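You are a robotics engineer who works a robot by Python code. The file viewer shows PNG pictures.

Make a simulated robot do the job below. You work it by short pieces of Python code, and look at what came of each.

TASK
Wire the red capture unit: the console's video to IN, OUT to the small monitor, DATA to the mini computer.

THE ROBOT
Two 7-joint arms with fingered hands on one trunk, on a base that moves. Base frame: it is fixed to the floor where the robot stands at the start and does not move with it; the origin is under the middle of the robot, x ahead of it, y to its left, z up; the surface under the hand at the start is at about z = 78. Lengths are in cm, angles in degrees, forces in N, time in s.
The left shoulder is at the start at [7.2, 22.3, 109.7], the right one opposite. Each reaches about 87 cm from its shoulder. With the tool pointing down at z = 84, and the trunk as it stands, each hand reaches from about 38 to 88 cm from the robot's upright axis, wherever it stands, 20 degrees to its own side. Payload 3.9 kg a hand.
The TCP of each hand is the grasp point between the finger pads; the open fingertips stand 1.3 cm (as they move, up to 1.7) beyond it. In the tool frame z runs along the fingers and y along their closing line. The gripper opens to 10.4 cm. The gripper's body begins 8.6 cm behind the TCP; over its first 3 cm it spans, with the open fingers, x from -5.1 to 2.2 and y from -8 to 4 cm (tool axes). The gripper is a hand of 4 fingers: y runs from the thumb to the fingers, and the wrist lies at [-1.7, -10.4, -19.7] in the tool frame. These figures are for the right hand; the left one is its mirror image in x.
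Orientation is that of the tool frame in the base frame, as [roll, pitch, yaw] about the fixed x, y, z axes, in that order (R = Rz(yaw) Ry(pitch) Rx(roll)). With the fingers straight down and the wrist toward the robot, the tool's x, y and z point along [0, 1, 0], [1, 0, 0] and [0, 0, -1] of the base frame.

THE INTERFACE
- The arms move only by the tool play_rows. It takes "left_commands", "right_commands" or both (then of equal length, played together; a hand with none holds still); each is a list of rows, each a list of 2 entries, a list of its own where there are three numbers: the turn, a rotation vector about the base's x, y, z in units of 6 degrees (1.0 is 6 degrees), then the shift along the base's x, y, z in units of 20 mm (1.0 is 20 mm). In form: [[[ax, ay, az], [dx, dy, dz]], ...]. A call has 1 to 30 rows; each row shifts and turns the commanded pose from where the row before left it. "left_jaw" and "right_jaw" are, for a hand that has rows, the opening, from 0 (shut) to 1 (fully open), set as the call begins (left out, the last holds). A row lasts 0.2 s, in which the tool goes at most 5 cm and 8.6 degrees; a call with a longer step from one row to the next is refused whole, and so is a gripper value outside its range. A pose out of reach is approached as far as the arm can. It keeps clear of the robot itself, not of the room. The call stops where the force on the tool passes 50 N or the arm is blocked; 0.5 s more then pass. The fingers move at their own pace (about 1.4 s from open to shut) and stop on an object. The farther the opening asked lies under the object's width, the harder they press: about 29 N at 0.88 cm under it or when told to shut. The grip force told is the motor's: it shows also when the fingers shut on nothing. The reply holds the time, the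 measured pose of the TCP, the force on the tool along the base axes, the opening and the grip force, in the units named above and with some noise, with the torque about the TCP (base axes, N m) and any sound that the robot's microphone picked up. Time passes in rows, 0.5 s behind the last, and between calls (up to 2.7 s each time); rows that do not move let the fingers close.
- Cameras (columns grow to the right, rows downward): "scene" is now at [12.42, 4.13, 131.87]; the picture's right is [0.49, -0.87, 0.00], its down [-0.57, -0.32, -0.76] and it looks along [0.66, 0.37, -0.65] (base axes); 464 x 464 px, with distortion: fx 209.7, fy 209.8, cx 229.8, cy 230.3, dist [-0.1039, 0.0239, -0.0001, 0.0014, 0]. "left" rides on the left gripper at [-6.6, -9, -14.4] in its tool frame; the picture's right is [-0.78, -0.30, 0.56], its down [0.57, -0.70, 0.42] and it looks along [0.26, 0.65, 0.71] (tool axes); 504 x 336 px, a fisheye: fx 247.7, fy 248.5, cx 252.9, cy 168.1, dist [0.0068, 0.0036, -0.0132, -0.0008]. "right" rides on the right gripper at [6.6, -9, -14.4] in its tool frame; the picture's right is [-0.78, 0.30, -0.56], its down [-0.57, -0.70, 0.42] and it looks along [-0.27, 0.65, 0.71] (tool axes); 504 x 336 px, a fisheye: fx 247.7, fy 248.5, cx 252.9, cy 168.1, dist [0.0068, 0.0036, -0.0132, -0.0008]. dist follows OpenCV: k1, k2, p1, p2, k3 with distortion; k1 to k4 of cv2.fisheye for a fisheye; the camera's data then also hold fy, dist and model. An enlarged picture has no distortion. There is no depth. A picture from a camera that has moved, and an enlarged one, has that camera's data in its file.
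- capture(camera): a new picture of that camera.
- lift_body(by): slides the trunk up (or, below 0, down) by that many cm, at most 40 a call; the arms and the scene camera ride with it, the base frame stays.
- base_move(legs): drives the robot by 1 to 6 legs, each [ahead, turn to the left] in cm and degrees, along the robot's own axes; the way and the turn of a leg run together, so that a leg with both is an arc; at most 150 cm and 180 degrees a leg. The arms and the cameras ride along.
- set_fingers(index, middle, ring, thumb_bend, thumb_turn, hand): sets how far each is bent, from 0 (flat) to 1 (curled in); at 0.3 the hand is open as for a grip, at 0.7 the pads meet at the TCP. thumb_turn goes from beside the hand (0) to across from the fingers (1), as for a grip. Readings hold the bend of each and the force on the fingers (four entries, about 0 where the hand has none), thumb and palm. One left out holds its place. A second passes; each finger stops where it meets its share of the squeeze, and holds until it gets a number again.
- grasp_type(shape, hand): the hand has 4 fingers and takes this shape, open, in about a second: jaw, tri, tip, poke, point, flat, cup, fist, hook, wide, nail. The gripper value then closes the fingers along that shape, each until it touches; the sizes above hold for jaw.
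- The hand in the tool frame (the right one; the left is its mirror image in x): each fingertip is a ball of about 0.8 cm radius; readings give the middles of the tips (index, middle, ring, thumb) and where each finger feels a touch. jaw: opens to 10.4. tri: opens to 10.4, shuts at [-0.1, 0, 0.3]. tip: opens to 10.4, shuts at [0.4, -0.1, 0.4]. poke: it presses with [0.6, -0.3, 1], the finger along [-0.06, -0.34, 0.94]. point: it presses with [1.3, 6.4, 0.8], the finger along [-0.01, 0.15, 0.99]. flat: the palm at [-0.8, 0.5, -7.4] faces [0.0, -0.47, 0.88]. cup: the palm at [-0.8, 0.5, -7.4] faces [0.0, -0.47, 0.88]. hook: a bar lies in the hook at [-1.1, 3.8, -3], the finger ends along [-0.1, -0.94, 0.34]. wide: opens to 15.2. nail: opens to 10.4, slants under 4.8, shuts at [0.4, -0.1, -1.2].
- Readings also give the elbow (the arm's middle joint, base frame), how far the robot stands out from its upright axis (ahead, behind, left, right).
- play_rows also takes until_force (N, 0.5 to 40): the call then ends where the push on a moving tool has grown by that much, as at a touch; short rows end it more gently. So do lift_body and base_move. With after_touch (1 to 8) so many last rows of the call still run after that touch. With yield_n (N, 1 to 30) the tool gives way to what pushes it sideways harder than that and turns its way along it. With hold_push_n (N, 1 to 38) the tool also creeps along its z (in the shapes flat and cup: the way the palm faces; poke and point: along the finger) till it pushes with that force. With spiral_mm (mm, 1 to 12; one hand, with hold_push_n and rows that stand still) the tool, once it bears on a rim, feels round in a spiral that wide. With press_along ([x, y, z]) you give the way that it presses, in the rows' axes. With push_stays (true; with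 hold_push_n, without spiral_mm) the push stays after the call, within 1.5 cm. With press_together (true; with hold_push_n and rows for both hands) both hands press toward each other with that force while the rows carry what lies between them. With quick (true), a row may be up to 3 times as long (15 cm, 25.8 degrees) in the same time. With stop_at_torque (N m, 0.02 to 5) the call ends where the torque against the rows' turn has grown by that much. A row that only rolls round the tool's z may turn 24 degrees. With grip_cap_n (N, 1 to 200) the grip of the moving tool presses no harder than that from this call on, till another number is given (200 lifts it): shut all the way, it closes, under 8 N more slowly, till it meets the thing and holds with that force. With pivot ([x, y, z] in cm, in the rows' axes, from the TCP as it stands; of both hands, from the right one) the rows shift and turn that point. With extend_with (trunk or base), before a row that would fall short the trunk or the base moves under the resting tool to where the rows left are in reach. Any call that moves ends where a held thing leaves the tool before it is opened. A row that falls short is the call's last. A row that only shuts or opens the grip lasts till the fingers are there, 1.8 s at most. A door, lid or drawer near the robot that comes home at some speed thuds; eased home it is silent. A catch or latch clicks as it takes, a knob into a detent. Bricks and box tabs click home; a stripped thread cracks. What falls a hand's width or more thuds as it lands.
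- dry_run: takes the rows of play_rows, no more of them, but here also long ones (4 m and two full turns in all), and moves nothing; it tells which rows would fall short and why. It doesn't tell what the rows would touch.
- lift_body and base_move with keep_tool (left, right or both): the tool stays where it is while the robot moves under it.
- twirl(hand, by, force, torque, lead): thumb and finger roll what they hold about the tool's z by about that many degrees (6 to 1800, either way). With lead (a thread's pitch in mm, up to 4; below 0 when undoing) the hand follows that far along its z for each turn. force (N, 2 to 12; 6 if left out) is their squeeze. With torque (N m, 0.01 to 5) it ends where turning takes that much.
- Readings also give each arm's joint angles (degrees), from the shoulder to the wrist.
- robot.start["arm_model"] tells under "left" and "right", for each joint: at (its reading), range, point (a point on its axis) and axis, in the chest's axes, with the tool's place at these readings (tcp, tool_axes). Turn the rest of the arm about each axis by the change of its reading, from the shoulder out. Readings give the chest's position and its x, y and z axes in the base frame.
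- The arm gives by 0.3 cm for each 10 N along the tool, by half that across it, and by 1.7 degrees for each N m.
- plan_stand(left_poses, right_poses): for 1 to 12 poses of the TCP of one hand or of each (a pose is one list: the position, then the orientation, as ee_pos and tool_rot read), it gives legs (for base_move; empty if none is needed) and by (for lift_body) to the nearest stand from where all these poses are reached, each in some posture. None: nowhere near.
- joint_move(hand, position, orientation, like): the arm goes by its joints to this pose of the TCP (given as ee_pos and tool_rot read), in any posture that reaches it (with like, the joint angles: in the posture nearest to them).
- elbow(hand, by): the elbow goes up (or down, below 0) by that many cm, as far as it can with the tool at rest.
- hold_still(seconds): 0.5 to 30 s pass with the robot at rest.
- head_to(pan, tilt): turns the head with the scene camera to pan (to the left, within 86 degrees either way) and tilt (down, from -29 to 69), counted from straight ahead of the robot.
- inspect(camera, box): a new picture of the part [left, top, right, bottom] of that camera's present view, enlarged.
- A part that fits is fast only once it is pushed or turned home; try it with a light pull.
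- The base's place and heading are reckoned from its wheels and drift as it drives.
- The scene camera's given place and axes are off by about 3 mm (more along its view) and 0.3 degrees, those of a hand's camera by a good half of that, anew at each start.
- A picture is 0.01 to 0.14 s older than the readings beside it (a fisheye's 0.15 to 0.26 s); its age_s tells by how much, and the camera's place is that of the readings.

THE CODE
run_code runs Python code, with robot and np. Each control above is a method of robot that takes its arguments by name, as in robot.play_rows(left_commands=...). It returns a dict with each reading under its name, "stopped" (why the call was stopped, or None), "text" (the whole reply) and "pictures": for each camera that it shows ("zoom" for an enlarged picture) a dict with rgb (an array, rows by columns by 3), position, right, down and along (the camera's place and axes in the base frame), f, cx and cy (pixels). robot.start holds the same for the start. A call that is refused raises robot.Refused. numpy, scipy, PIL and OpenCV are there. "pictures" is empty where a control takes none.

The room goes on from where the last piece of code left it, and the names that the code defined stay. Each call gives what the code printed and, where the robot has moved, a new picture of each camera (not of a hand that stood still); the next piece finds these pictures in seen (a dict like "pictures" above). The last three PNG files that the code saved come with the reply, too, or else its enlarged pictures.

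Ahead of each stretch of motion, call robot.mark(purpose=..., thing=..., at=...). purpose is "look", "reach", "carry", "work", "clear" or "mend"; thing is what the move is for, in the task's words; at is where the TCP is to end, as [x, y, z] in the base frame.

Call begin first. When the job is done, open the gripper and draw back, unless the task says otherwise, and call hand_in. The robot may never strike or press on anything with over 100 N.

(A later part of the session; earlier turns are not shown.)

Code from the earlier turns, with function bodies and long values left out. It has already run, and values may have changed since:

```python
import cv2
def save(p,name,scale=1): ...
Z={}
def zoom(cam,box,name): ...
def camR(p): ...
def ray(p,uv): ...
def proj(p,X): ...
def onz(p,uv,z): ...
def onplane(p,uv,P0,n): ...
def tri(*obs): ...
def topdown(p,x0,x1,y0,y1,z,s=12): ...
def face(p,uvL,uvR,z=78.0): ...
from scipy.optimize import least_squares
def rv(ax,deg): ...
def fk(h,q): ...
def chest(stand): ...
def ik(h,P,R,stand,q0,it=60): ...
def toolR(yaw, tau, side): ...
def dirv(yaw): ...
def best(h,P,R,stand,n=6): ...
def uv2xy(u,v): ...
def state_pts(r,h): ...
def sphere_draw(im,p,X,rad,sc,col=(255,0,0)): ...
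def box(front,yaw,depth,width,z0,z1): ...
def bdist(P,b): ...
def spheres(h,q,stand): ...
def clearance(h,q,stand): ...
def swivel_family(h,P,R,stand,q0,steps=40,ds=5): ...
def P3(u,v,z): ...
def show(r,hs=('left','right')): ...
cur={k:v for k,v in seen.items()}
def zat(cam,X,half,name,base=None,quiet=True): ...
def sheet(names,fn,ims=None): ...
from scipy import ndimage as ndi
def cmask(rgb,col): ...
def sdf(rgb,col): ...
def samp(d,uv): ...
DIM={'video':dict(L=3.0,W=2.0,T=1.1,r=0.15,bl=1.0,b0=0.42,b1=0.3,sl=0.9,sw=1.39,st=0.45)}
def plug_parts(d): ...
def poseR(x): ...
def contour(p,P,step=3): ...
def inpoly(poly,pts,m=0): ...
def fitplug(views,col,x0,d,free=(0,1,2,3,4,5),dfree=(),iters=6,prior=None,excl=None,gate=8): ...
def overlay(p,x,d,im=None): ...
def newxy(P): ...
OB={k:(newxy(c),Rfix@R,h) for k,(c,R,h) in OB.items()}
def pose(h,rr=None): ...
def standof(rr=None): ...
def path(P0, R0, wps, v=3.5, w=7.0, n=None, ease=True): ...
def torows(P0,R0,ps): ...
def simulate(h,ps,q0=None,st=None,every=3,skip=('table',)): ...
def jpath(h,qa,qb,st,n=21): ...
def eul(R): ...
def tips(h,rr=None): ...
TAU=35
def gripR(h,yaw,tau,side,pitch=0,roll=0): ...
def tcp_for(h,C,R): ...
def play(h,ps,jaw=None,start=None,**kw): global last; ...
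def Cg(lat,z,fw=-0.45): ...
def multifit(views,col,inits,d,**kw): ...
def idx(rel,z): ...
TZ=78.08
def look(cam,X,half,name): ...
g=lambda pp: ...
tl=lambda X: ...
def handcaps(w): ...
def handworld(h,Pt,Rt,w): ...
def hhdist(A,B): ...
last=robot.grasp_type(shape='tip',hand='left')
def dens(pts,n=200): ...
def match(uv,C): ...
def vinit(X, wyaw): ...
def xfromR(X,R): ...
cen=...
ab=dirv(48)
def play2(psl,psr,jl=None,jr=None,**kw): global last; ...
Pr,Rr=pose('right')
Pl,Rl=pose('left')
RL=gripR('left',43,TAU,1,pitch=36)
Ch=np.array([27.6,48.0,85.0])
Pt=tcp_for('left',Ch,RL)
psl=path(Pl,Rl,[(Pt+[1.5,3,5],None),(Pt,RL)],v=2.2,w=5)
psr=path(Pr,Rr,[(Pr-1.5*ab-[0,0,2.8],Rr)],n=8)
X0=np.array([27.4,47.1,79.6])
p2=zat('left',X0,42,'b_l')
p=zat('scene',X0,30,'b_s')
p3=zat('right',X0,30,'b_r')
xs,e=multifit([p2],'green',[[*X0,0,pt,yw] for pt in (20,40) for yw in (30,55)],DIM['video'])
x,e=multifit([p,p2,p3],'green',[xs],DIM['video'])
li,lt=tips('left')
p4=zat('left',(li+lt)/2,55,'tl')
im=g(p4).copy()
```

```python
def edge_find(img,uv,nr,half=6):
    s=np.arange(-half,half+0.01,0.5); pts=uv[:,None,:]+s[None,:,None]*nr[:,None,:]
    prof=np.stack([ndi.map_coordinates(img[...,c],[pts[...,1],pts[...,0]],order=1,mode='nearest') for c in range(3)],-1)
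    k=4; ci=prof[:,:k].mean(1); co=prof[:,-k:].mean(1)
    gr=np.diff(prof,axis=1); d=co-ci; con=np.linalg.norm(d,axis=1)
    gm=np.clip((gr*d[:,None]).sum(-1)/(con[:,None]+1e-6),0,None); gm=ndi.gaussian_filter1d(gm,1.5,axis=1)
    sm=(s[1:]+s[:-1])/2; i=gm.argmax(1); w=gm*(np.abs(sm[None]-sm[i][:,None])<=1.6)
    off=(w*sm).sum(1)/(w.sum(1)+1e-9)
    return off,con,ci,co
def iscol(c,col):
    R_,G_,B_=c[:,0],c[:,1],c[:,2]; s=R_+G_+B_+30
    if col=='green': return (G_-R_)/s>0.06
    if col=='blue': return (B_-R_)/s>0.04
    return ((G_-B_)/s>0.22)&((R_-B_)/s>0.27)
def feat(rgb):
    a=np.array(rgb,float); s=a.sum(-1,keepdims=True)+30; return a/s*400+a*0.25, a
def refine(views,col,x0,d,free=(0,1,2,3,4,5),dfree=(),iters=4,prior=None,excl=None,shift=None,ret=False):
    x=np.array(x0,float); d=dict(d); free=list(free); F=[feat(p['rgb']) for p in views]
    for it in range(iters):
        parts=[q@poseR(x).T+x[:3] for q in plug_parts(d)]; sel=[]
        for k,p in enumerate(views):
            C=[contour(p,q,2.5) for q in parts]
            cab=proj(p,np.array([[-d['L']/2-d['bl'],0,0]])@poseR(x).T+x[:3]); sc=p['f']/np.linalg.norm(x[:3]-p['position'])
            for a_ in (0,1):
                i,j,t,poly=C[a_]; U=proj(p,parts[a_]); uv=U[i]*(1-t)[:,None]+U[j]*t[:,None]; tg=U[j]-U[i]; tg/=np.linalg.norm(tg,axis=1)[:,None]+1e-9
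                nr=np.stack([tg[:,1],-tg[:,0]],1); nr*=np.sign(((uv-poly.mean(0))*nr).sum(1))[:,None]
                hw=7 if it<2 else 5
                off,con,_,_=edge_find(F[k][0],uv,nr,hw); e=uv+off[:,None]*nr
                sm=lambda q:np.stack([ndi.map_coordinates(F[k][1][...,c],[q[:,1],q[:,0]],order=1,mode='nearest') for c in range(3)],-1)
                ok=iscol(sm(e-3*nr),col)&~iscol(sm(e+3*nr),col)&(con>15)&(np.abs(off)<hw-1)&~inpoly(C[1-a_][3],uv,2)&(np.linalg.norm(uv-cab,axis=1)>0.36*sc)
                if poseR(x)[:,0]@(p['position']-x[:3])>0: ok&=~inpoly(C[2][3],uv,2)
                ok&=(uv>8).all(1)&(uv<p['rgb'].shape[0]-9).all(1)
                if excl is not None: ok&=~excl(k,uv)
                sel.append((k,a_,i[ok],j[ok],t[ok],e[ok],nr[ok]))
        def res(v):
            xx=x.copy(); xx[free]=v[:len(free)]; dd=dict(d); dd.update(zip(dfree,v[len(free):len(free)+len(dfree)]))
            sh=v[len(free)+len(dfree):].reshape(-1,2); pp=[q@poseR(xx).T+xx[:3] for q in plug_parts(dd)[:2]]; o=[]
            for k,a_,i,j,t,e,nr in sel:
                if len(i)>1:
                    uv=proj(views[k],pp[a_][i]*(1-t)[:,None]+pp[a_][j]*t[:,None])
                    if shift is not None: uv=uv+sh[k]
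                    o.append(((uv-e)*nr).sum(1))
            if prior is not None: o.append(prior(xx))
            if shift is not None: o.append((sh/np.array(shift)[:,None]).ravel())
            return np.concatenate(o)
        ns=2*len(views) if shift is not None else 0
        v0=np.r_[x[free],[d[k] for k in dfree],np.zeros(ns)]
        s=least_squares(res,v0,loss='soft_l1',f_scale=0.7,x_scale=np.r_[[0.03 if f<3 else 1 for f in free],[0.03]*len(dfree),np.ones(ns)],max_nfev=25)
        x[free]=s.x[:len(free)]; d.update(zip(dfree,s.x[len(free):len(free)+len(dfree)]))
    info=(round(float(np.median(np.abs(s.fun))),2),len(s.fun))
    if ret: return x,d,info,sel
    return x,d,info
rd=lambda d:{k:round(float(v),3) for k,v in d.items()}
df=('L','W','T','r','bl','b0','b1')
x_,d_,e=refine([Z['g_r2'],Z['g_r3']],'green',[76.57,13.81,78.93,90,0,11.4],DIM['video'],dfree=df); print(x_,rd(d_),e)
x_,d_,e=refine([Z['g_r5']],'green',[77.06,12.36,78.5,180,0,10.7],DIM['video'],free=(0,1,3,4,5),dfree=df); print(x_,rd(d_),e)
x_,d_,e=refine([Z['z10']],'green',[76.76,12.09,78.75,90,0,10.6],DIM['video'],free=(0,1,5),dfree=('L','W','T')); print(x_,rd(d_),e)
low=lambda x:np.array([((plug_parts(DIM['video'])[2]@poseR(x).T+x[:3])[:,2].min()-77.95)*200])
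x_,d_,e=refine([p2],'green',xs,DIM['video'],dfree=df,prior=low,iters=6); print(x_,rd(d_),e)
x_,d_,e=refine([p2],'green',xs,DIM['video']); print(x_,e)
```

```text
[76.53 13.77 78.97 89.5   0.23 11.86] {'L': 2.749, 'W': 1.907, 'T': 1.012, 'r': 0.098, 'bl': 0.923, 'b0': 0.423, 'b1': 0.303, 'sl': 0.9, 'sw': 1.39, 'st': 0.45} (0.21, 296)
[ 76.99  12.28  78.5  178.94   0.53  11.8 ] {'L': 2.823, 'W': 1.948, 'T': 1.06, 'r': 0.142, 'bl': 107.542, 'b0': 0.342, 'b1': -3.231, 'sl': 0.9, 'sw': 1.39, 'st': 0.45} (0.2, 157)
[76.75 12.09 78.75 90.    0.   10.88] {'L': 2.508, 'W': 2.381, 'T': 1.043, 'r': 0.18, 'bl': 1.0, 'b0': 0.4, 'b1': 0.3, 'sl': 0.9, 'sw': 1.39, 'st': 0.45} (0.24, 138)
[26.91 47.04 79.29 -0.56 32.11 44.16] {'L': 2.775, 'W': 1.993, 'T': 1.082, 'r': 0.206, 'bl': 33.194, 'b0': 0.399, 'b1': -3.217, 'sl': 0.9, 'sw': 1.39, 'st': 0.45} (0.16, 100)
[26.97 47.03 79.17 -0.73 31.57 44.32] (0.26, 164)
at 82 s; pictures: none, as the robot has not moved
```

```python
DIM['video'].update(L=2.79,W=1.95,T=1.04,r=0.15,bl=0.95,b0=0.41,b1=0.3); DIM['data'].update(L=2.79,W=1.6,T=1.04,r=0.15,bl=0.95,b0=0.41,b1=0.3)
xb,_,e=refine([p2],'green',x_,DIM['video']); print(xb,e)
Rp=poseR(xb); RL=Rp@gripR('left',0,TAU,1); C=xb[:3]+Rp@np.array([-0.45,0,0.0]); Pt=tcp_for('left',C,RL); print(C,Pt)
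Pl,Rl=pose('left')
ps=path(Pl,Rl,[(Pt+[0.3,0.3,2.2],RL),(Pt,RL)],v=1.3,w=3)
play('left',ps,jaw=0.32)
p2=look('left',C,42,'b_l2')
xb2,_,e=refine([p2],'green',xb,DIM['video']); print(xb2,e)
def inhand(h,x,rr=None):
    P,R=pose(h,rr); return R.T@(x[:3]-P),R.T@poseR(x)
li,lt=tips('left'); print('tips in plug frame',poseR(xb2).T@(li-xb2[:3]),poseR(xb2).T@(lt-xb2[:3]))
sheet(None,'a.png',[overlay(p2,xb2,DIM['video'])])
```

```text
[26.92 47.03 79.28 -1.55 33.13 43.35] (0.2, 163)
[26.65 46.78 79.52] [26.96 47.07 79.91]
t 84.1 stopped None base [-0.66, 13.72, 30.5] chest [-1.09, 13.63, 117.0]
  left pos [26.86, 46.92, 79.81] rot [177.3, -1.5, 56.6] F [0.5, 0.5, 1.0] T [-0.01, 0.0, 0.01] w 3.35 g 0.1
    q [-6.0, 48.4, -23.1, 133.3, 54.2, -62.3, -23.0] tips [[-0.93, 2.3, 0.43], [1.07, -0.34, -4.6], [3.02, -0.75, -5.41], [0.02, -2.61, 0.27]] ff [0.0, 0.0, 0.0, 0.1, 0.0, 0.0]
  > left joints allow a turn about the tool's z of: [220.0, -110.0]
[ 22.48  47.55  85.05  53.24 -16.12  68.36] (0.65, 24)
tips in plug frame [-1.88 -8.04  1.96] [-0.04 -5.74 -2.09]
at 84 s; pictures: scene, left, a.png
```

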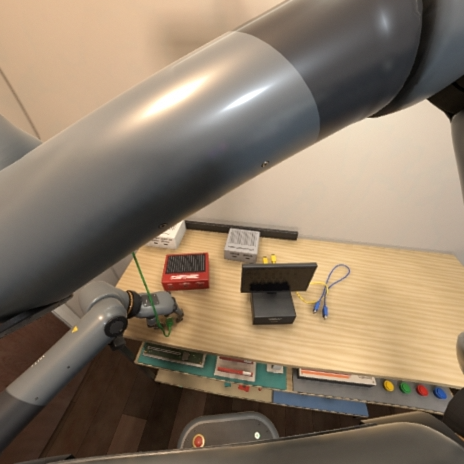

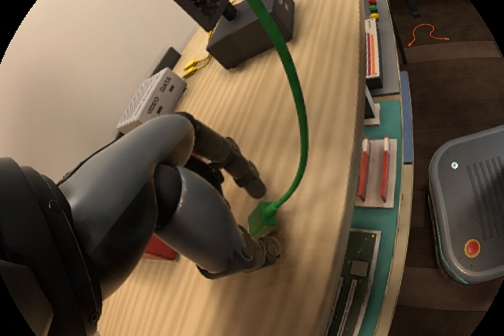

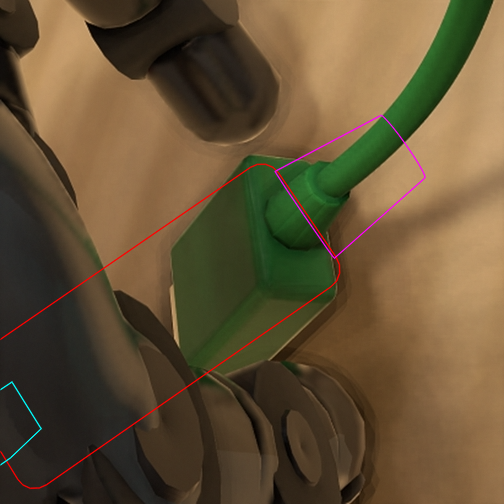

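```python
def dark_excl(views):
    M=[]
    for p in views:
        a=np.array(p['rgb'],float); m=(a.max(-1)<95)&(np.abs(a[...,1]-a[...,0]*0.85)<14); m=ndi.binary_opening(m,iterations=2); M.append(ndi.distance_transform_edt(~m))
    return lambda k,uv: ndi.map_coordinates(M[k],[uv[:,1],uv[:,0]],order=0,mode='nearest')<5
def track(views,col,x0,d,sp=0.3,sr=6,excl=None,extra=None):
    x0=np.array(x0,float)
    def pr(x):
        o=np.r_[(x[:3]-x0[:3])/sp,(x[3:]-x0[3:])/sr]
        return o if extra is None else np.r_[o,extra(x)]
    x,_,e=fitplug(views,col,x0,d,prior=lambda x:pr(x)*3,excl=excl,iters=4)
    x,_,e=refine(views,col,x,d,prior=pr,excl=excl)
    return x,e
xb2,e=track([p2],'green',xb,DIM['video']); print(xb2,e)
print('tips in plug frame',poseR(xb2).T@(li-xb2[:3]),poseR(xb2).T@(lt-xb2[:3]))
sheet(None,'a.png',[overlay(p2,xb2,DIM['video'])])
```

```text
[ 29.06  46.78  76.3  -10.39  33.79  30.92] (0.87, 58)
tips in plug frame [-3.12 -1.53  1.47] [-4.15  3.37  1.61]
at 84 s; pictures: a.png
```

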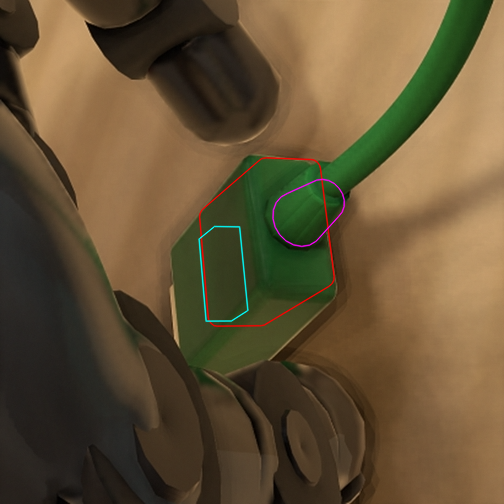

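```python
def cval(a,col):
    R_,G_,B_=a[...,0],a[...,1],a[...,2]; s=R_+G_+B_+30
    if col=='green': return (G_-R_)/s+0.012
    if col=='blue': return (B_-R_)/s+0.02
    return np.minimum((G_-B_)/s-0.2,(R_-B_)/s-0.27)
def cmask(rgb,col): return cval(ndi.gaussian_filter(np.array(rgb,float),(0.7,0.7,0)),col)
def iscol(c,col): return cval(c,col)>0
xb2,e=track([p2],'green',xb,DIM['video']); print(xb2,e)
print('tips in plug frame',poseR(xb2).T@(li-xb2[:3]),poseR(xb2).T@(lt-xb2[:3]))
m=(cmask(p2['rgb'],'green')>0).astype(np.uint8)*255
sheet(None,'a.png',[overlay(p2,xb2,DIM['video']),np.stack([m]*3,-1)])
```

```text
[27.02 47.13 78.81 -0.28 30.82 44.7 ] (0.26, 169)
tips in plug frame [-0.93 -2.5   0.2 ] [-0.97  2.51  0.14]
at 84 s; pictures: a.png
```

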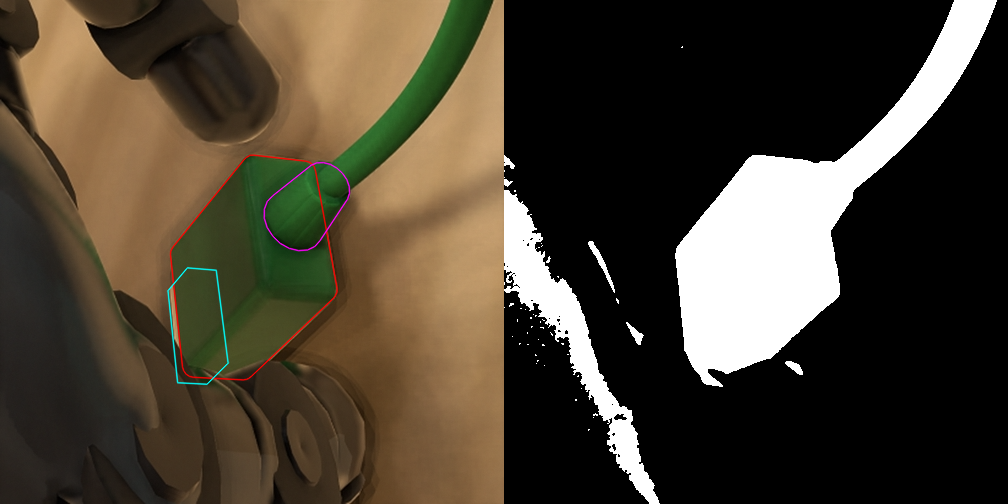

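```python
xj,_,e=refine([Z['b_l'],Z['b_l2'],Z['b_s'],Z['b_r']],'green',[26.95,47.05,79.2,-0.5,31.5,44.3],DIM['video'],shift=[0.5,0.5,0.6,0.6]); print(xj,e)
print('tips in plug frame',poseR(xj).T@(li-xj[:3]),poseR(xj).T@(lt-xj[:3]))
Pl,Rl=pose('left'); Rp=poseR(xj); RL=Rp@gripR('left',0,TAU,1)
Pt=Pl+Rp@np.array([0.2,0.05,-0.07])
play('left',[(Pt,RL)]*8,jaw=0.0,grip_cap_n=20); print(last['left_touch'])
p2=look('left',C,42,'b_l3')
xb3,e=track([p2],'green',xj,DIM['video']); print(xb3,e)
li,lt=tips('left'); print('tips in plug frame',poseR(xb3).T@(li-xb3[:3]),poseR(xb3).T@(lt-xb3[:3]))
sheet(None,'a.png',[g(p2),overlay(p2,xb3,DIM['video'])])
```

```text
[26.86 47.06 79.38 -1.9  33.8  43.35] (0.43, 299)
tips in plug frame [-0.43 -2.57 -0.27] [-0.57  2.44 -0.25]
t 86.2 stopped None base [-0.66, 13.72, 30.5] chest [-1.1, 13.63, 117.0]
  left pos [26.93, 47.17, 79.67] rot [177.1, -0.9, 57.0] F [0.7, -1.1, 0.5] T [0.01, -0.03, -0.02] w 1.52 g 20.0
    q [-5.9, 48.2, -22.8, 132.7, 54.9, -62.3, -22.8] tips [[-0.76, 1.27, 0.38], [1.13, -0.29, -5.5], [3.0, -0.59, -6.19], [0.28, -1.5, 0.18]] ff [17.5, 0.1, 0.0, 0.0, 17.6, 0.1]
  > left joints allow a turn about the tool's z of: [200.0, -110.0]
[[-0.56, 0.96, 0.29], None, None, [0.05, -0.96, 0.22]]
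[27.13 47.2  79.4  -0.25 31.61 35.51] (0.28, 151)
tips in plug frame [-0.32 -1.38 -0.27] [-0.4   1.58 -0.22]
at 87 s; pictures: scene, left, a.png
```

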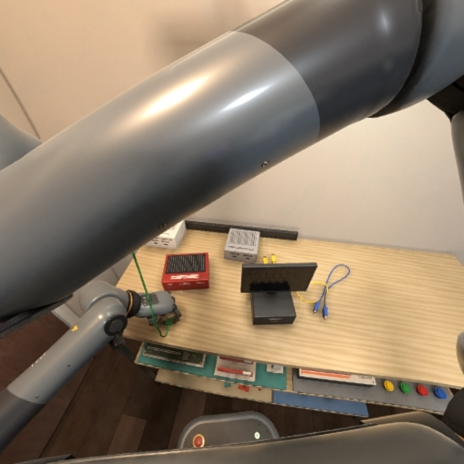

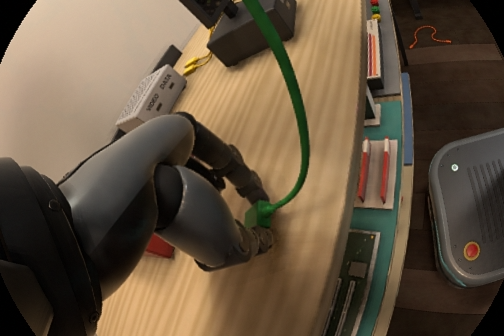

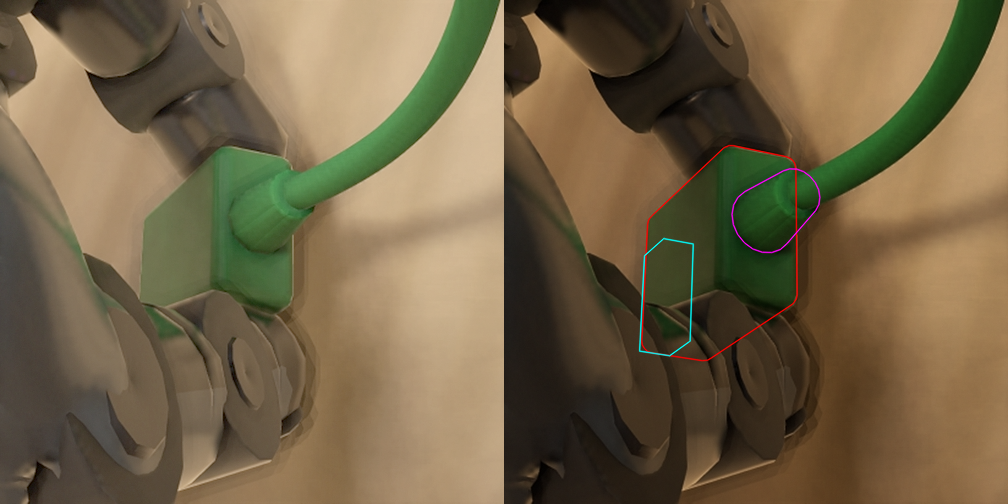

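```python
def measure_inhand(h,col,d,x0,name,views=None):
    p=look(h,x0[:3],42,name); P,R=pose(h); t=last[h+'_touch']
    tc=[P+R@np.array(v) for v in (t[0],t[3]) if v is not None]
    ex=None
    if len(tc)==2:
        m=(tc[0]+tc[1])/2; ex=lambda x:np.array([(poseR(x)[:,1]@(m-x[:3]))/0.03])
    x,e=track([p],col,x0,d,extra=ex); return x,e,p
xb4,e,p2=measure_inhand('left','green',DIM['video'],xb3,'b_l4'); print(xb4,e)
IH={}; IH['left']=inhand('left',xb4); print(IH['left'])
def plugx(h,rr=None):
    P,R=pose(h,rr); t,Q=IH[h]; return np.array(xfromR(P+R@t,R@Q))
def tool_for_tip(h,tip,yaw,d=DIM['video'],pitch=0,roll=0):
    Rp=poseR([0,0,0,roll,pitch,yaw]); t,Q=IH[h]; R=Rp@Q.T; c=np.array(tip)-Rp[:,0]*(d['L']/2+d['sl']); return c-R@t,R
def handclear(h,P,R,w,skip=()):
    Q,r_,N=handworld(h,P,R,w); res=[]
    for k,b in OB.items():
        if k in skip: continue
        dd=bdist(Q,b)-r_; i=dd.argmin(); res.append((round(float(dd[i]),1),k,N[i]))
    return sorted(res)[:3]
# ports in the present frame
cur['left']=robot.capture(camera='left')['pictures']['left']
Z['con_s']=zat('scene',(50.4,66.2,81.2),20,'con_s')
con=newxy([51.76,65.28,81.2]); ycon=16.9; print(con, proj(Z['con_left'],con))
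for gap,dz in ((4,4),(2.5,3),(1.5,1.5),(1.0,0.5),(0.6,0),(-0.9,0)):
    P,R=tool_for_tip('left',con-gap*dirv(ycon)+[0,0,dz],ycon); print(gap,dz,handclear('left',P,R,1.6))
P,R=tool_for_tip('left',con-0.6*dirv(ycon),ycon); HL=handworld('left',P,R,1.6)
def blocked(X,cam,H):
    d=np.array(cam)-X; L=np.linalg.norm(d); d/=L; t=np.clip((H[0]-X)@d,0,L); m=(np.linalg.norm(H[0]-X-t[:,None]*d,axis=1)-H[1]).min()
    S_=X+np.linspace(1.5,L,80)[:,None]*d; b=min((bdist(S_,OB[k]).min(),k) for k in ('cap','screen','pc'))
    return round(float(m),1),round(float(b[0]),1),b[1]
for cam in [cur['scene']['position'],(23,32,106),(33,28,104),(39,26,105),(36,30,98),(45,30,105),(39,26,112)]: print(cam,blocked(con-0.3*dirv(ycon),cam,HL))
```

```text
[27.12 47.19 79.41 -0.94 31.7  34.59] (0.35, 138)
(array([0.12, 0.13, 0.27]), array([[ 0.78,  0.37,  0.51],
       [ 0.3 , -0.93,  0.23],
       [ 0.55, -0.03, -0.83]]))
[50.37 66.24 81.2 ] [196.76 309.42]
4 4 [(1.4, 'cap', 'idx3'), (6.0, 'con', 'idx3'), (6.0, 'table', 'th3')]
2.5 3 [(1.0, 'cap', 'idx3'), (4.5, 'con', 'idx3'), (5.0, 'table', 'th3')]
1.5 1.5 [(0.7, 'cap', 'idx2'), (3.2, 'con', 'ring1'), (3.5, 'table', 'th3')]
1.0 0.5 [(0.5, 'cap', 'idx2'), (2.2, 'con', 'ring1'), (2.5, 'table', 'th3')]
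0.6 0 [(0.5, 'cap', 'idx1'), (1.5, 'con', 'ring1'), (2.0, 'table', 'th3')]
-0.9 0 [(0.6, 'con', 'ring1'), (1.6, 'cap', 'idx1'), (2.0, 'table', 'th3')]
[ 10.85  19.8  138.9 ] (-0.5, 3.0, 'cap')
(23, 32, 106) (-0.8, 1.5, 'cap')
(33, 28, 104) (0.4, 1.8, 'cap')
(39, 26, 105) (0.9, 2.3, 'cap')
(36, 30, 98) (0.4, 1.2, 'cap')
(45, 30, 105) (1.4, 3.1, 'cap')
(39, 26, 112) (0.8, 3.1, 'cap')
at 87 s; pictures: 173_zoom.png, 175_zoom.png
```

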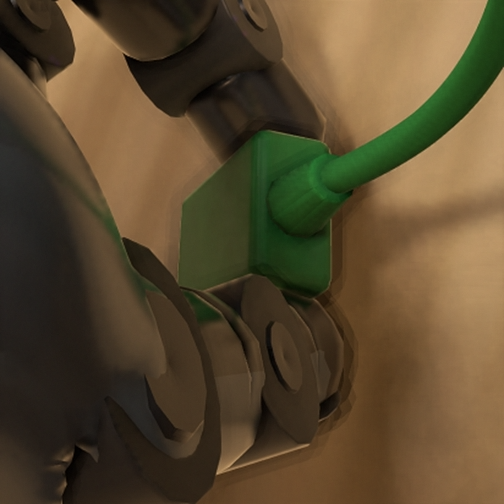

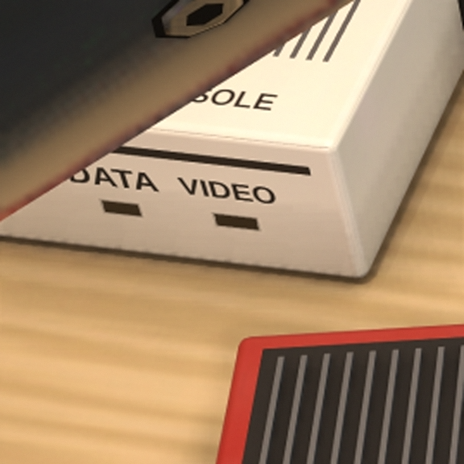

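```python
Pl,Rl=pose('left'); Pr,Rr=pose('right')
P1,R1=tool_for_tip('left',con-4.5*dirv(ycon)+[0,0,4.5],ycon)
psl=path(Pl,Rl,[(Pl+[0.5,1.5,4.5],None),((35,59,88.5),None),(P1,R1)],v=2.2,w=4)
Rr1=rv([0,0,1],58)@Rr
psr=path(Pr,Rr,[((47,42,106),Rr1)],n=len(psl))
simulate('left',psl,every=4); simulate('right',psr,every=4)
print(min(handclear('left',P,R,1.6,skip=('table',))[0] for P,R in psl))
robot.mark(purpose='carry',thing="green plug to the console's VIDEO port",at=P1.round(1).tolist())
play2(psl,psr)
```

```text
0 [26.9 47.3 80.4] [ -6  49 -22 133  55 -62 -23] err 0.0 m 10 [(5.5, 'cap', 'curl'), (18.6, 'screen', 'palm')]
4 [28.9 51.3 86.2] [ -4  52 -13 135  65 -62 -33] err 0.0 m 9 [(5.8, 'cap', 'curl'), (20.9, 'screen', 'palm')]
8 [33.6 57.6 88.4] [  5  52 -10 123  75 -61 -48] err 0.0 m 20 [(6.6, 'cap', 'curl'), (16.1, 'con', 'curl')]
12 [40.  62.5 87.5] [ 16  48 -13 107  81 -57 -67] err 0.0 m 37 [(6.0, 'cap', 'curl'), (9.9, 'con', 'curl')]
15 [43.6 64.3 85.8] [ 21  43 -15  96  84 -56 -78] err 0.0 m 47 [(4.4, 'cap', 'curl'), (6.3, 'con', 'curl')]
0 [ 28.7  41.8 118.5] [139  34 -85 122  89 -95  83] err 0.0 m 19 [(27.6, 'screen', 'curl'), (38.0, 'cap', 'curl')]
4 [ 33.6  41.9 115.1] [131  46 -92 133  71 -81  74] err 0.0 m 11 [(22.4, 'screen', 'thumb'), (33.9, 'cap', 'curl')]
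8 [ 38.9  41.9 111.5] [116  58 -95 137  51 -66  59] err 0.0 m 7 [(16.5, 'screen', 'thumb'), (29.7, 'cap', 'curl')]
12 [ 44.2  42.  107.9] [101  68 -94 134  42 -45  39] err 0.0 m 10 [(11.9, 'screen', 'thumb'), (26.0, 'cap', 'thumb')]
15 [ 47.  42. 106.] [ 96  70 -94 130  45 -33  25] err 0.0 m 14 [(10.6, 'screen', 'thumb'), (24.1, 'cap', 'curl')]
(1.8, 'cap', 'idx3')
t 90.3 stopped None base [-0.66, 13.72, 30.4] chest [-1.08, 13.63, 117.06]
  left pos [43.67, 64.25, 85.96] rot [164.5, -30.0, 42.8] F [-0.6, -0.2, 0.7] T [-0.01, 0.01, -0.02] w 1.53 g 19.8
    q [21.0, 43.1, -14.8, 96.4, 83.5, -56.6, -77.7] tips [[-0.75, 1.35, 0.41], [1.07, -0.35, -5.8], [2.98, -0.53, -6.34], [-0.1, -1.61, 0.35]] ff [19.1, 0.0, 0.0, 0.1, 19.1, 0.1]
  right pos [47.07, 41.94, 105.97] rot [170.3, 34.0, -168.0] F [-0.6, 0.1, -0.4] T [0.01, -0.03, -0.03] w 0.04 g 29.5
    q [104.4, 70.5, -103.7, 129.5, 40.3, -28.1, 32.0] tips [[0.72, 0.72, 0.42], [-1.07, -0.22, -5.68], [-3.01, -0.37, -6.42], [-0.02, -1.23, 0.16]] ff [30.5, 0.0, 0.0, 0.1, 30.5, 0.0]
  > left joints allow a turn about the tool's z of: [230.0, -80.0]
  > right joints allow a turn about the tool's z of: [130.0, -10.0]
at 90 s; pictures: scene, right, left
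```

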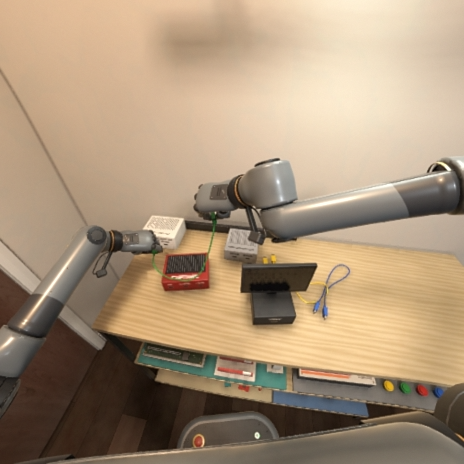

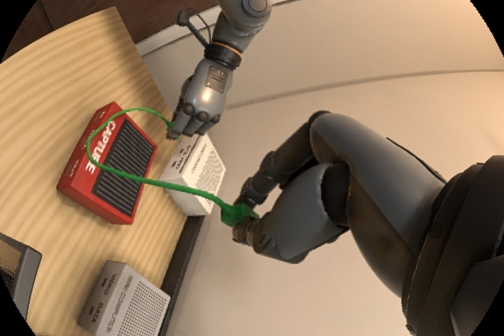

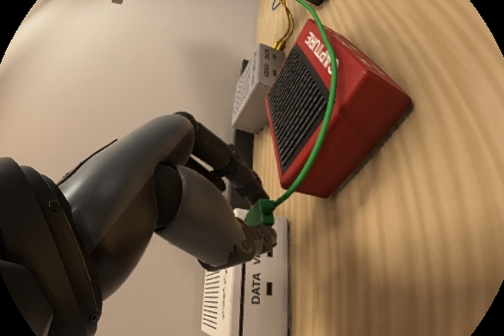

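```python
cur.update(seen)
x0=plugx('left'); x0[5]+=6
xb,e,p=measure_inhand('left','green',DIM['video'],x0,'c_l'); print(xb,e); IH['left']=inhand('left',xb); print(IH['left'])
pl=zat('left',con+[0,1.5,0],42,'con_l2'); pr=zat('right',con+[-2,-0.5,2],42,'con_r2')
sheet(None,'a.png',[overlay(p,xb,DIM['video']),np.array(pl['rgb'])]); sheet(None,'b.png',[np.array(pr['rgb']),overlay(pr,xb,DIM['video'])])
print(proj(pl,con),proj(pr,con))
```

```text
[ 44.12  64.32  85.42 -10.26   6.02  16.74] (0.68, 116)
(array([0.06, 0.07, 0.69]), array([[ 0.72,  0.27,  0.64],
       [ 0.28, -0.96,  0.09],
       [ 0.63,  0.11, -0.76]]))
[253.72 149.31] [254.82 310.04]
at 90 s; pictures: a.png, b.png
```

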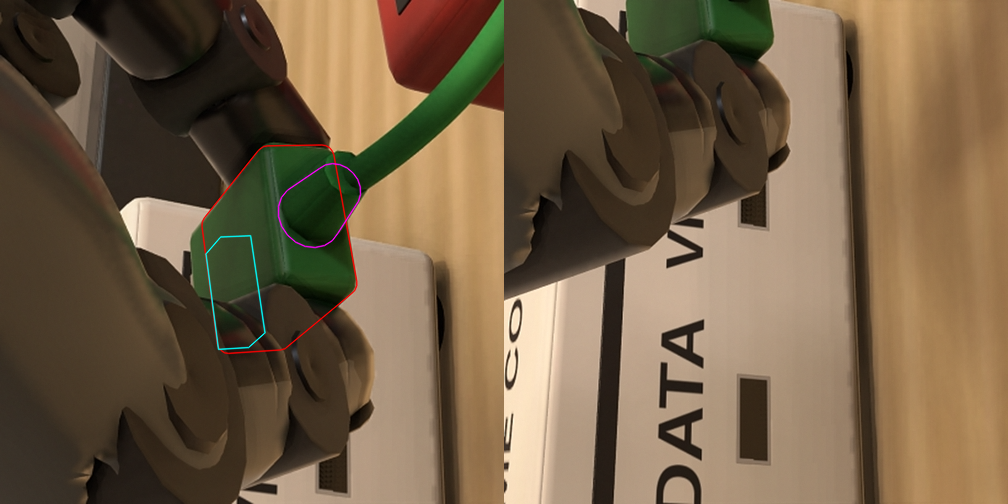

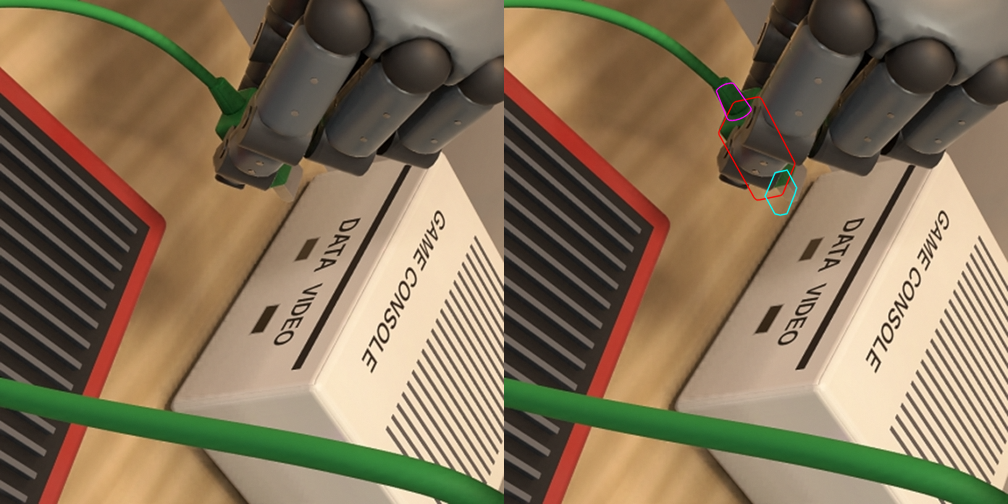

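```python
def thumb_excl(h,views,rr=None):
    rr=rr or last; P,R=pose(h,rr); sg=1 if h=='right' else -1; t=np.array(rr[h+'_fingertips'][3])
    pts=[(t,0.8),(t+[0,-0.5,-1.2],0.9),(t+[0,-1.15,-2.45],1.2),(t+[0,-1.5,-3.8],1.15),(t+[0,-1.9,-5.3],1.4),(np.array([0,-3.3,-7.5]),2.0)]
    C=[[(proj(p,P+R@c),p['f']*r_/np.linalg.norm(P+R@c-p['position'])) for c,r_ in pts] for p in views]
    f=lambda k,uv:np.any([np.linalg.norm(uv-c,axis=1)<r_ for c,r_ in C[k]],axis=0)
    f.C=C; return f
def box_edges(d):
    hx,hy,hz=d['L']/2,d['W']/2,d['T']/2; k=d['r']*0.293; E=[]
    for ax in range(3):
        o=[i for i in range(3) if i!=ax]; H=np.array([hx,hy,hz])
        for s1 in(-1,1):
            for s2 in(-1,1):
                A=np.zeros(3); A[o[0]]=s1*(H[o[0]]-k); A[o[1]]=s2*(H[o[1]]-k); B=A.copy(); A[ax]=-H[ax]+k; B[ax]=H[ax]-k
                n1=np.zeros(3); n1[o[0]]=s1; n2=np.zeros(3); n2[o[1]]=s2; E.append((A,B,n1,n2))
    return E
def overlay(p,x,d,im=None,gam=0.7):
    im=(255*(np.array(p['rgb'])/255.)**gam).astype(np.uint8).copy() if im is None else im
    for q,c in zip(plug_parts(d),[(255,0,0),(255,0,255),(0,255,255)]):
        h=contour(p,q@poseR(x).T+x[:3])[3]; cv2.polylines(im,[np.round(h*8).astype(np.int32)],True,c,1,cv2.LINE_AA,3)
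    R=poseR(x); v=R.T@(p['position']-x[:3])
    for A,B,n1,n2 in box_edges(d):
        if n1@(v-A)>0 and n2@(v-A)>0:
            uv=proj(p,np.array([A,B])@R.T+x[:3]); cv2.line(im,tuple(np.round(uv[0]*8).astype(int).tolist()),tuple(np.round(uv[1]*8).astype(int).tolist()),(255,255,0),1,cv2.LINE_AA,3)
    return im
def measure_inhand(h,col,d,x0,name,p=None,lat=0.04):
    p=p or look(h,x0[:3],42,name); P,R=pose(h); t=last[h+'_touch']; ti,tt=tips(h)
    m=(2*P+R@(np.array(t[0])+np.array(t[3])))/2
    ex=lambda x:np.array([(poseR(x)[:,1]@(m-x[:3]))/lat])
    exc=thumb_excl(h,[p]); out=[]
    for dy,dr in ((0,0),(6,0),(-6,0),(0,6),(0,-6)):
        x,e=track([p],col,x0+np.array([0,0,0,dr,0,dy]),d,extra=ex,excl=exc,sr=12); out.append((e[0]+30/e[1],x,e))
    out.sort(key=lambda o:o[0]); x,e=out[0][1:]
    print('  spread',np.array([o[1] for o in out]).std(0),'tips in plug',poseR(x).T@(ti-x[:3]),poseR(x).T@(tt-x[:3]))
    im=overlay(p,x,d)
    for c,r_ in exc.C[0]: cv2.circle(im,tuple(np.round(c).astype(int).tolist()),int(r_),(90,90,255),1)
    return x,e,p,im
IH['left']=(np.array([0.12,0.13,0.27]),IH['left'][1])
P,R=pose('left'); x0=np.array([*(P+R@np.array([0,0,0.4])),-3,0,26])
xb,e,p,im=measure_inhand('left','green',DIM['video'],x0,'c_l',p=Z['c_l']); print(xb,e); IH['left']=inhand('left',xb)
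sheet(None,'a.png',[im,overlay(pr,xb,DIM['video'])])
```

```text
spread [0. 0. 0. 0. 0. 0.] tips in plug [-0.28 -1.71 -0.27] [-0.31  1.32 -0.32]
[43.72 64.47 85.67 -4.87  1.18 24.15] (0.28, 130)
at 90 s; pictures: a.png
```

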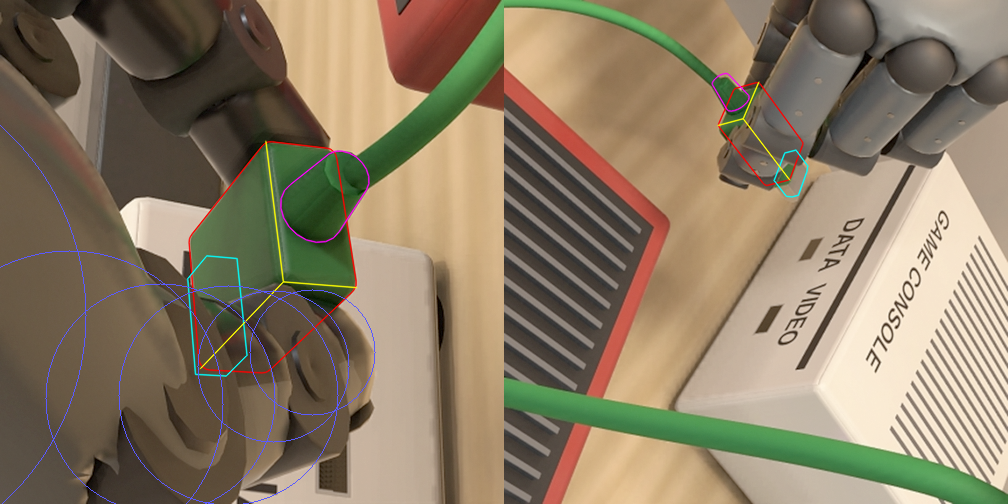

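```python
def blob(p,uv,win=28,dark=True):
    a=np.array(p['rgb'],float).sum(-1); u,v=map(int,uv); s=a[max(0,v-win):v+win,max(0,u-win):u+win]
    th=(np.median(np.r_[s[0],s[-1],s[:,0],s[:,-1]])+a[v-1:v+2,u-1:u+2].mean())/2
    lab,n=ndi.label(s<th if dark else s>th); i=lab[v-max(0,v-win),u-max(0,u-win)]; c=ndi.center_of_mass(ndi.binary_fill_holes(lab==i))
    return np.array([c[1]+max(0,u-win),c[0]+max(0,v-win)])
oD=[(pl,blob(pl,(250,420),55)),(pr,blob(pr,(307,249),18)),(Z['con_s'],blob(Z['con_s'],(121,208),26)),(Z['con_left'],blob(Z['con_left'],(56,372),30))]
oV=[(pr,blob(pr,(264,319),20)),(Z['con_s'],blob(Z['con_s'],(236,222),28)),(Z['con_left'],blob(Z['con_left'],(180,312),32))]
print([o[1] for o in oD],[o[1] for o in oV])
print('DATA l+r',tri(oD[0],oD[1]),'l+l',tri(oD[0],oD[3]),'all',tri(*oD))
D3=tri(*oD[1:])[0]; V3=tri(*oV)[0]; print(D3,V3,tri(*oV)[1],np.linalg.norm(D3-V3),np.degrees(np.arctan2(*(D3-V3)[[1,0]]))-90)
# slot ends for the face direction
a_=onz(pr,(410,166),84.0); b_=onz(pr,(299,366),84.0); print('slot',np.degrees(np.arctan2(*(a_-b_)[[1,0]]))-90)
a_=onz(Z['con_left'],(0,339),84.0); b_=onz(Z['con_left'],(264,208),84.0); print('slot',np.degrees(np.arctan2(*(a_-b_)[[1,0]]))-90)
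Dp=tri(oD[0],oD[1])[0]; n=dirv(16.5)
for uv in [(234,376),(266,376),(233,460),(266,464),(237,228),(264,230)]: print(uv,(onplane(pl,uv,Dp,n)-Dp)@np.array([n,dirv(106.5),[0,0,1]]).T)
```

```text
[array([249.41, 419.22]), array([306.35, 249.01]), array([121.  , 207.92]), array([ 55.6 , 371.29])] [array([264.28, 318.82]), array([235.97, 221.43]), array([179.86, 312.39])]
DATA l+r (array([49.82, 70.98, 80.87]), [0.02, 0.02]) l+l (array([49.22, 70.79, 81.19]), [0.06, 0.06]) all (array([49.75, 70.88, 80.82]), [0.14, 0.09, 0.14, 0.19])
[49.75 70.85 80.78] [50.96 66.82 80.78] [0.14, 0.1, 0.16] 4.2053003821077235 16.7302119341998
slot 16.704815448446823
slot 17.074442087135935
(234, 376) [-0.   -0.69  0.34]
(266, 376) [-0.   -0.74 -0.33]
(233, 460) [-0.    0.68  0.35]
(266, 464) [-0.    0.72 -0.32]
(237, 228) [ 0.   -3.34  0.29]
(264, 230) [-0.   -3.37 -0.31]
at 90 s; pictures: none, as the robot has not moved
```

```python
ycon=16.8; Dp=np.array([49.82,70.98,80.87]); con=Dp-4.2*dirv(ycon+90)
c,Rb,hh=OB['con']; OB['con']=box((con+2.2*dirv(ycon+90))[:2],ycon,12,12.5,TZ,84.7)
Pl,Rl=pose('left')
P1,R1=tool_for_tip('left',con-1.6*dirv(ycon)+[0,0,1.7],ycon); P2,R2=tool_for_tip('left',con-0.7*dirv(ycon),ycon)
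ps=path(Pl,Rl,[(P1,R1),(P2,R2)],v=1.2,w=3)
print([handclear('left',P,R,1.6,skip=('table',))[0] for P,R in ps])
robot.mark(purpose='carry',thing="green plug to the console's VIDEO port",at=P2.round(1).tolist())
play('left',ps,until_force=5)
xb,e,p,im=measure_inhand('left','green',DIM['video'],plugx('left'),'c_l'); print(xb,e); IH['left']=inhand('left',xb)
pl=zat('left',con+[0,2,0],42,'con_l3'); pr=look('right',con+[-1,0,0.5],24,'con_r3')
sheet(None,'a.png',[im,np.array(pl['rgb'])]); sheet(None,'b.png',[np.array(pr['rgb']),overlay(pr,xb,DIM['video'])])
```

```text
[(1.7, 'cap', 'idx3'), (1.4, 'cap', 'idx3'), (1.3, 'cap', 'idx3'), (1.2, 'cap', 'idx2'), (1.0, 'cap', 'idx2'), (0.9, 'cap', 'idx2'), (0.7, 'cap', 'idx1'), (0.6, 'cap', 'idx1')]
t 93.5 stopped None base [-0.66, 13.72, 30.5] chest [-1.08, 13.63, 117.06]
  left pos [48.13, 65.81, 81.15] rot [169.7, -32.5, 32.6] F [-0.4, 0.8, 0.3] T [-0.01, 0.0, 0.01] w 1.55 g 19.8
    q [32.5, 36.3, -19.8, 75.3, 86.4, -59.8, -95.8] tips [[-0.75, 1.35, 0.41], [1.07, -0.35, -5.8], [2.98, -0.53, -6.34], [-0.1, -1.61, 0.35]] ff [18.9, 0.0, 0.1, 0.0, 18.9, 0.0]
  > left joints allow a turn about the tool's z of: [230.0, -90.0]
  spread [0.   0.   0.   0.   0.   0.01] tips in plug [-0.24 -1.65 -0.23] [-0.29  1.38 -0.3 ]
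[48.2  65.99 80.85  0.43  1.15 16.17] (0.23, 142)
at 94 s; pictures: scene, left, a.png, b.png
```

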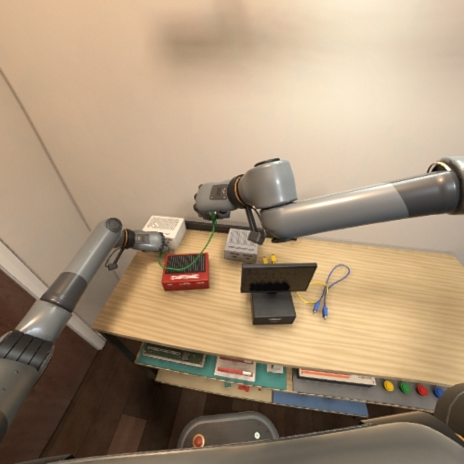

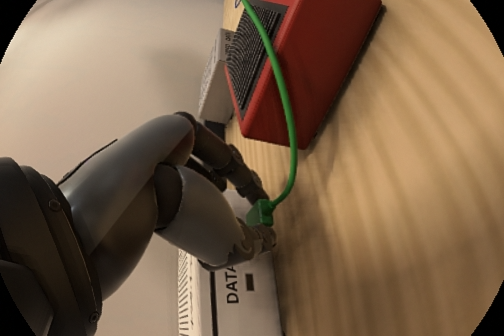

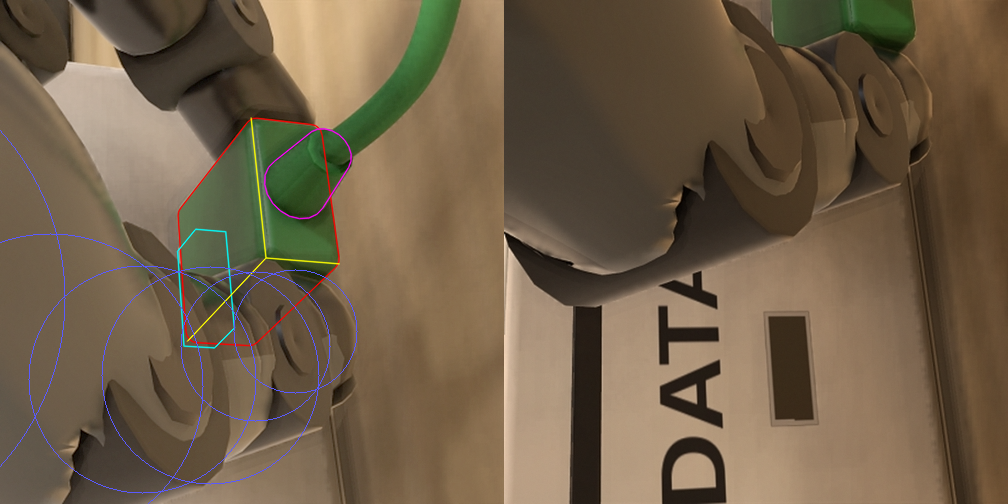

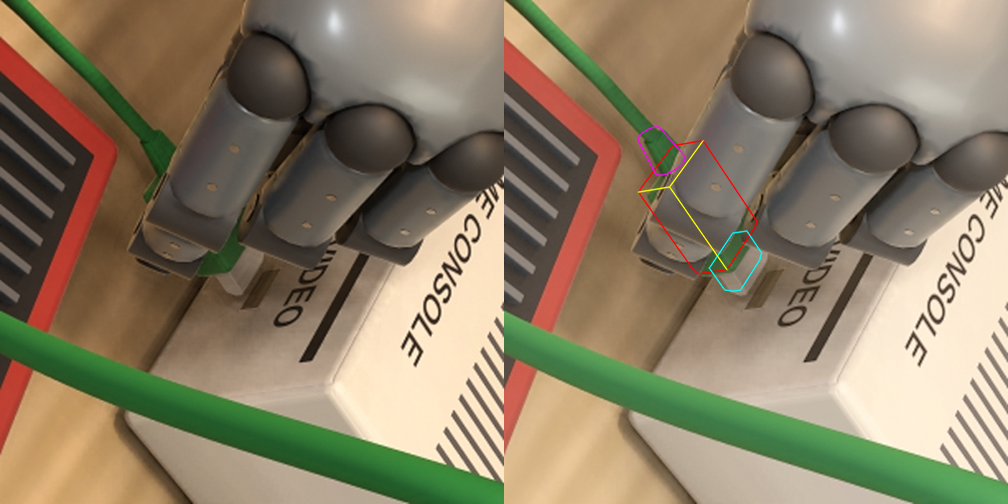

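```python
def portpoly(C,yaw,w=1.65,h=0.7): 
    l=dirv(yaw+90); return np.array([C+l*w/2*s1+np.array([0,0,h/2*s2]) for s1,s2 in ((1,1),(-1,1),(-1,-1),(1,-1))])
def bigcrop(p,c,half,sc,gam=0.8):
    M=np.array([[sc,0,(half-c[0])*sc],[0,sc,(half-c[1])*sc]],float)
    im=cv2.warpAffine((255*(np.array(p['rgb'])/255.)**gam).astype(np.uint8),M,(int(2*half*sc),)*2,flags=cv2.INTER_CUBIC)
    return im,(lambda uv:(np.atleast_2d(uv)-c+half)*sc),(lambda q:np.array(q)/sc+c-half)
def drawpoly(im,uv,c,closed=True): cv2.polylines(im,[np.round(uv*8).astype(np.int32)],closed,c,1,cv2.LINE_AA,3)
def tipview(p,x,d,C,yaw,w,half=55,sc=5,shift=(0,0),pshift=(0,0)):
    c=proj(p,C-0.5*dirv(yaw)); im,f,inv=bigcrop(p,c,half,sc); raw=im.copy(); R=poseR(x)
    for q,col in zip(plug_parts(d),[(255,0,0),(255,0,255),(0,255,255)]): drawpoly(im,f(contour(p,q@R.T+x[:3])[3]+shift),col)
    drawpoly(im,f(proj(p,portpoly(C,yaw,w))+pshift),(255,255,0))
    return raw,im
sheet(None,'a.png',tipview(pr,xb,DIM['video'],con,ycon,1.65))
bD=blob(pl,(287,368),75); print(bD,proj(pl,Dp)); print(tri((pl,bD),oD[1]),tri((pl,bD),oD[0]))
bV=blob(pr,(260,290),24); print(bV,proj(pr,con))
```

```text
[286.21 367.82] [281.53 385.41]
(array([49.75, 70.79, 80.9 ]), [0.07, 0.07]) (array([48.97, 70.74, 81.23]), [0.1, 0.1])
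[258.41 286.74] [260.21 290.78]
at 94 s; pictures: a.png
```

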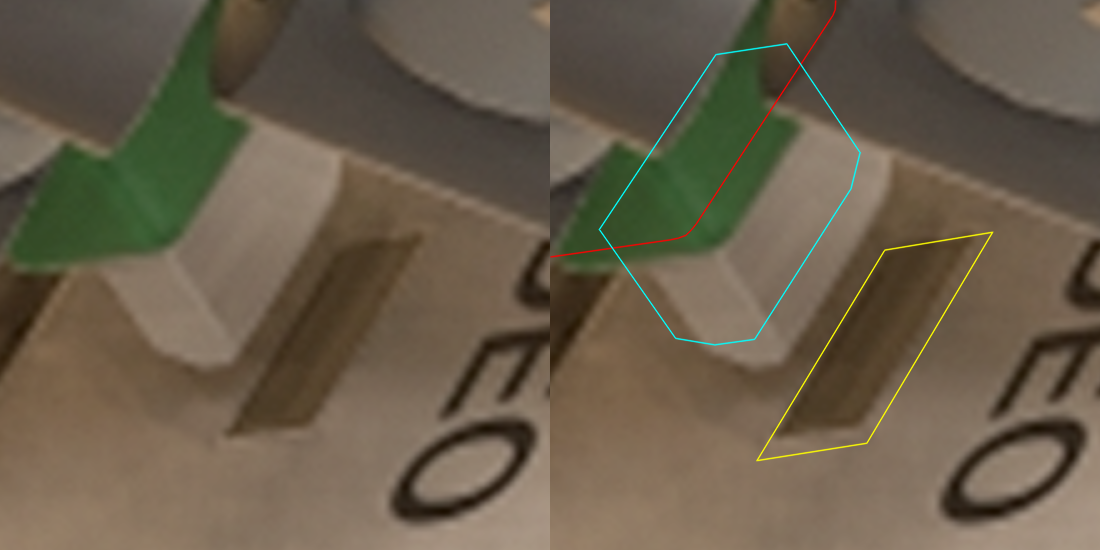

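```python
print(p['position'],pl['position'],p['along'],pl['along'])
def relport(x,d,own,ownuv,off,obs,obsuv,s,yaw):
    # own camera sees a mark at port+off; the observer sees the port, and the plug shifted by s px against the model
    o1,d1=ray(own,ownuv); o1=o1-off; o2,d2=ray(obs,np.array(obsuv)-np.array(s))
    A=np.zeros((3,3)); b=np.zeros(3)
    for o,dd in ((o1,d1),(o2,d2)): M=np.eye(3)-np.outer(dd,dd); A+=M; b+=M@o
    C=np.linalg.solve(A,b); miss=np.linalg.norm((np.eye(3)-np.outer(d1,d1))@(C-o1))
    tip=x[:3]+poseR(x)[:,0]*(d['L']/2+d['sl']); F=np.array([dirv(yaw),dirv(yaw+90),[0,0,1]])
    print('port',C,'miss %.3f'%miss,'port-tip (ahead,left,up)',F@(C-tip),'plug rpy',x[3:]); return C,tip
C,tip=relport(xb,DIM['video'],pl,bD,4.2*dirv(ycon+90),pr,proj(pr,con)+[-0.2,-2],(7,3.6),ycon)
```

```text
[31.59 68.86 88.16] [31.59 68.86 88.16] [ 0.87 -0.36 -0.35] [ 0.87 -0.36 -0.35]
port [50.76 66.72 80.92] miss 0.009 port-tip (ahead,left,up) [ 0.37 -0.02  0.12] plug rpy [ 0.43  1.15 16.17]
at 94 s; pictures: none, as the robot has not moved
```

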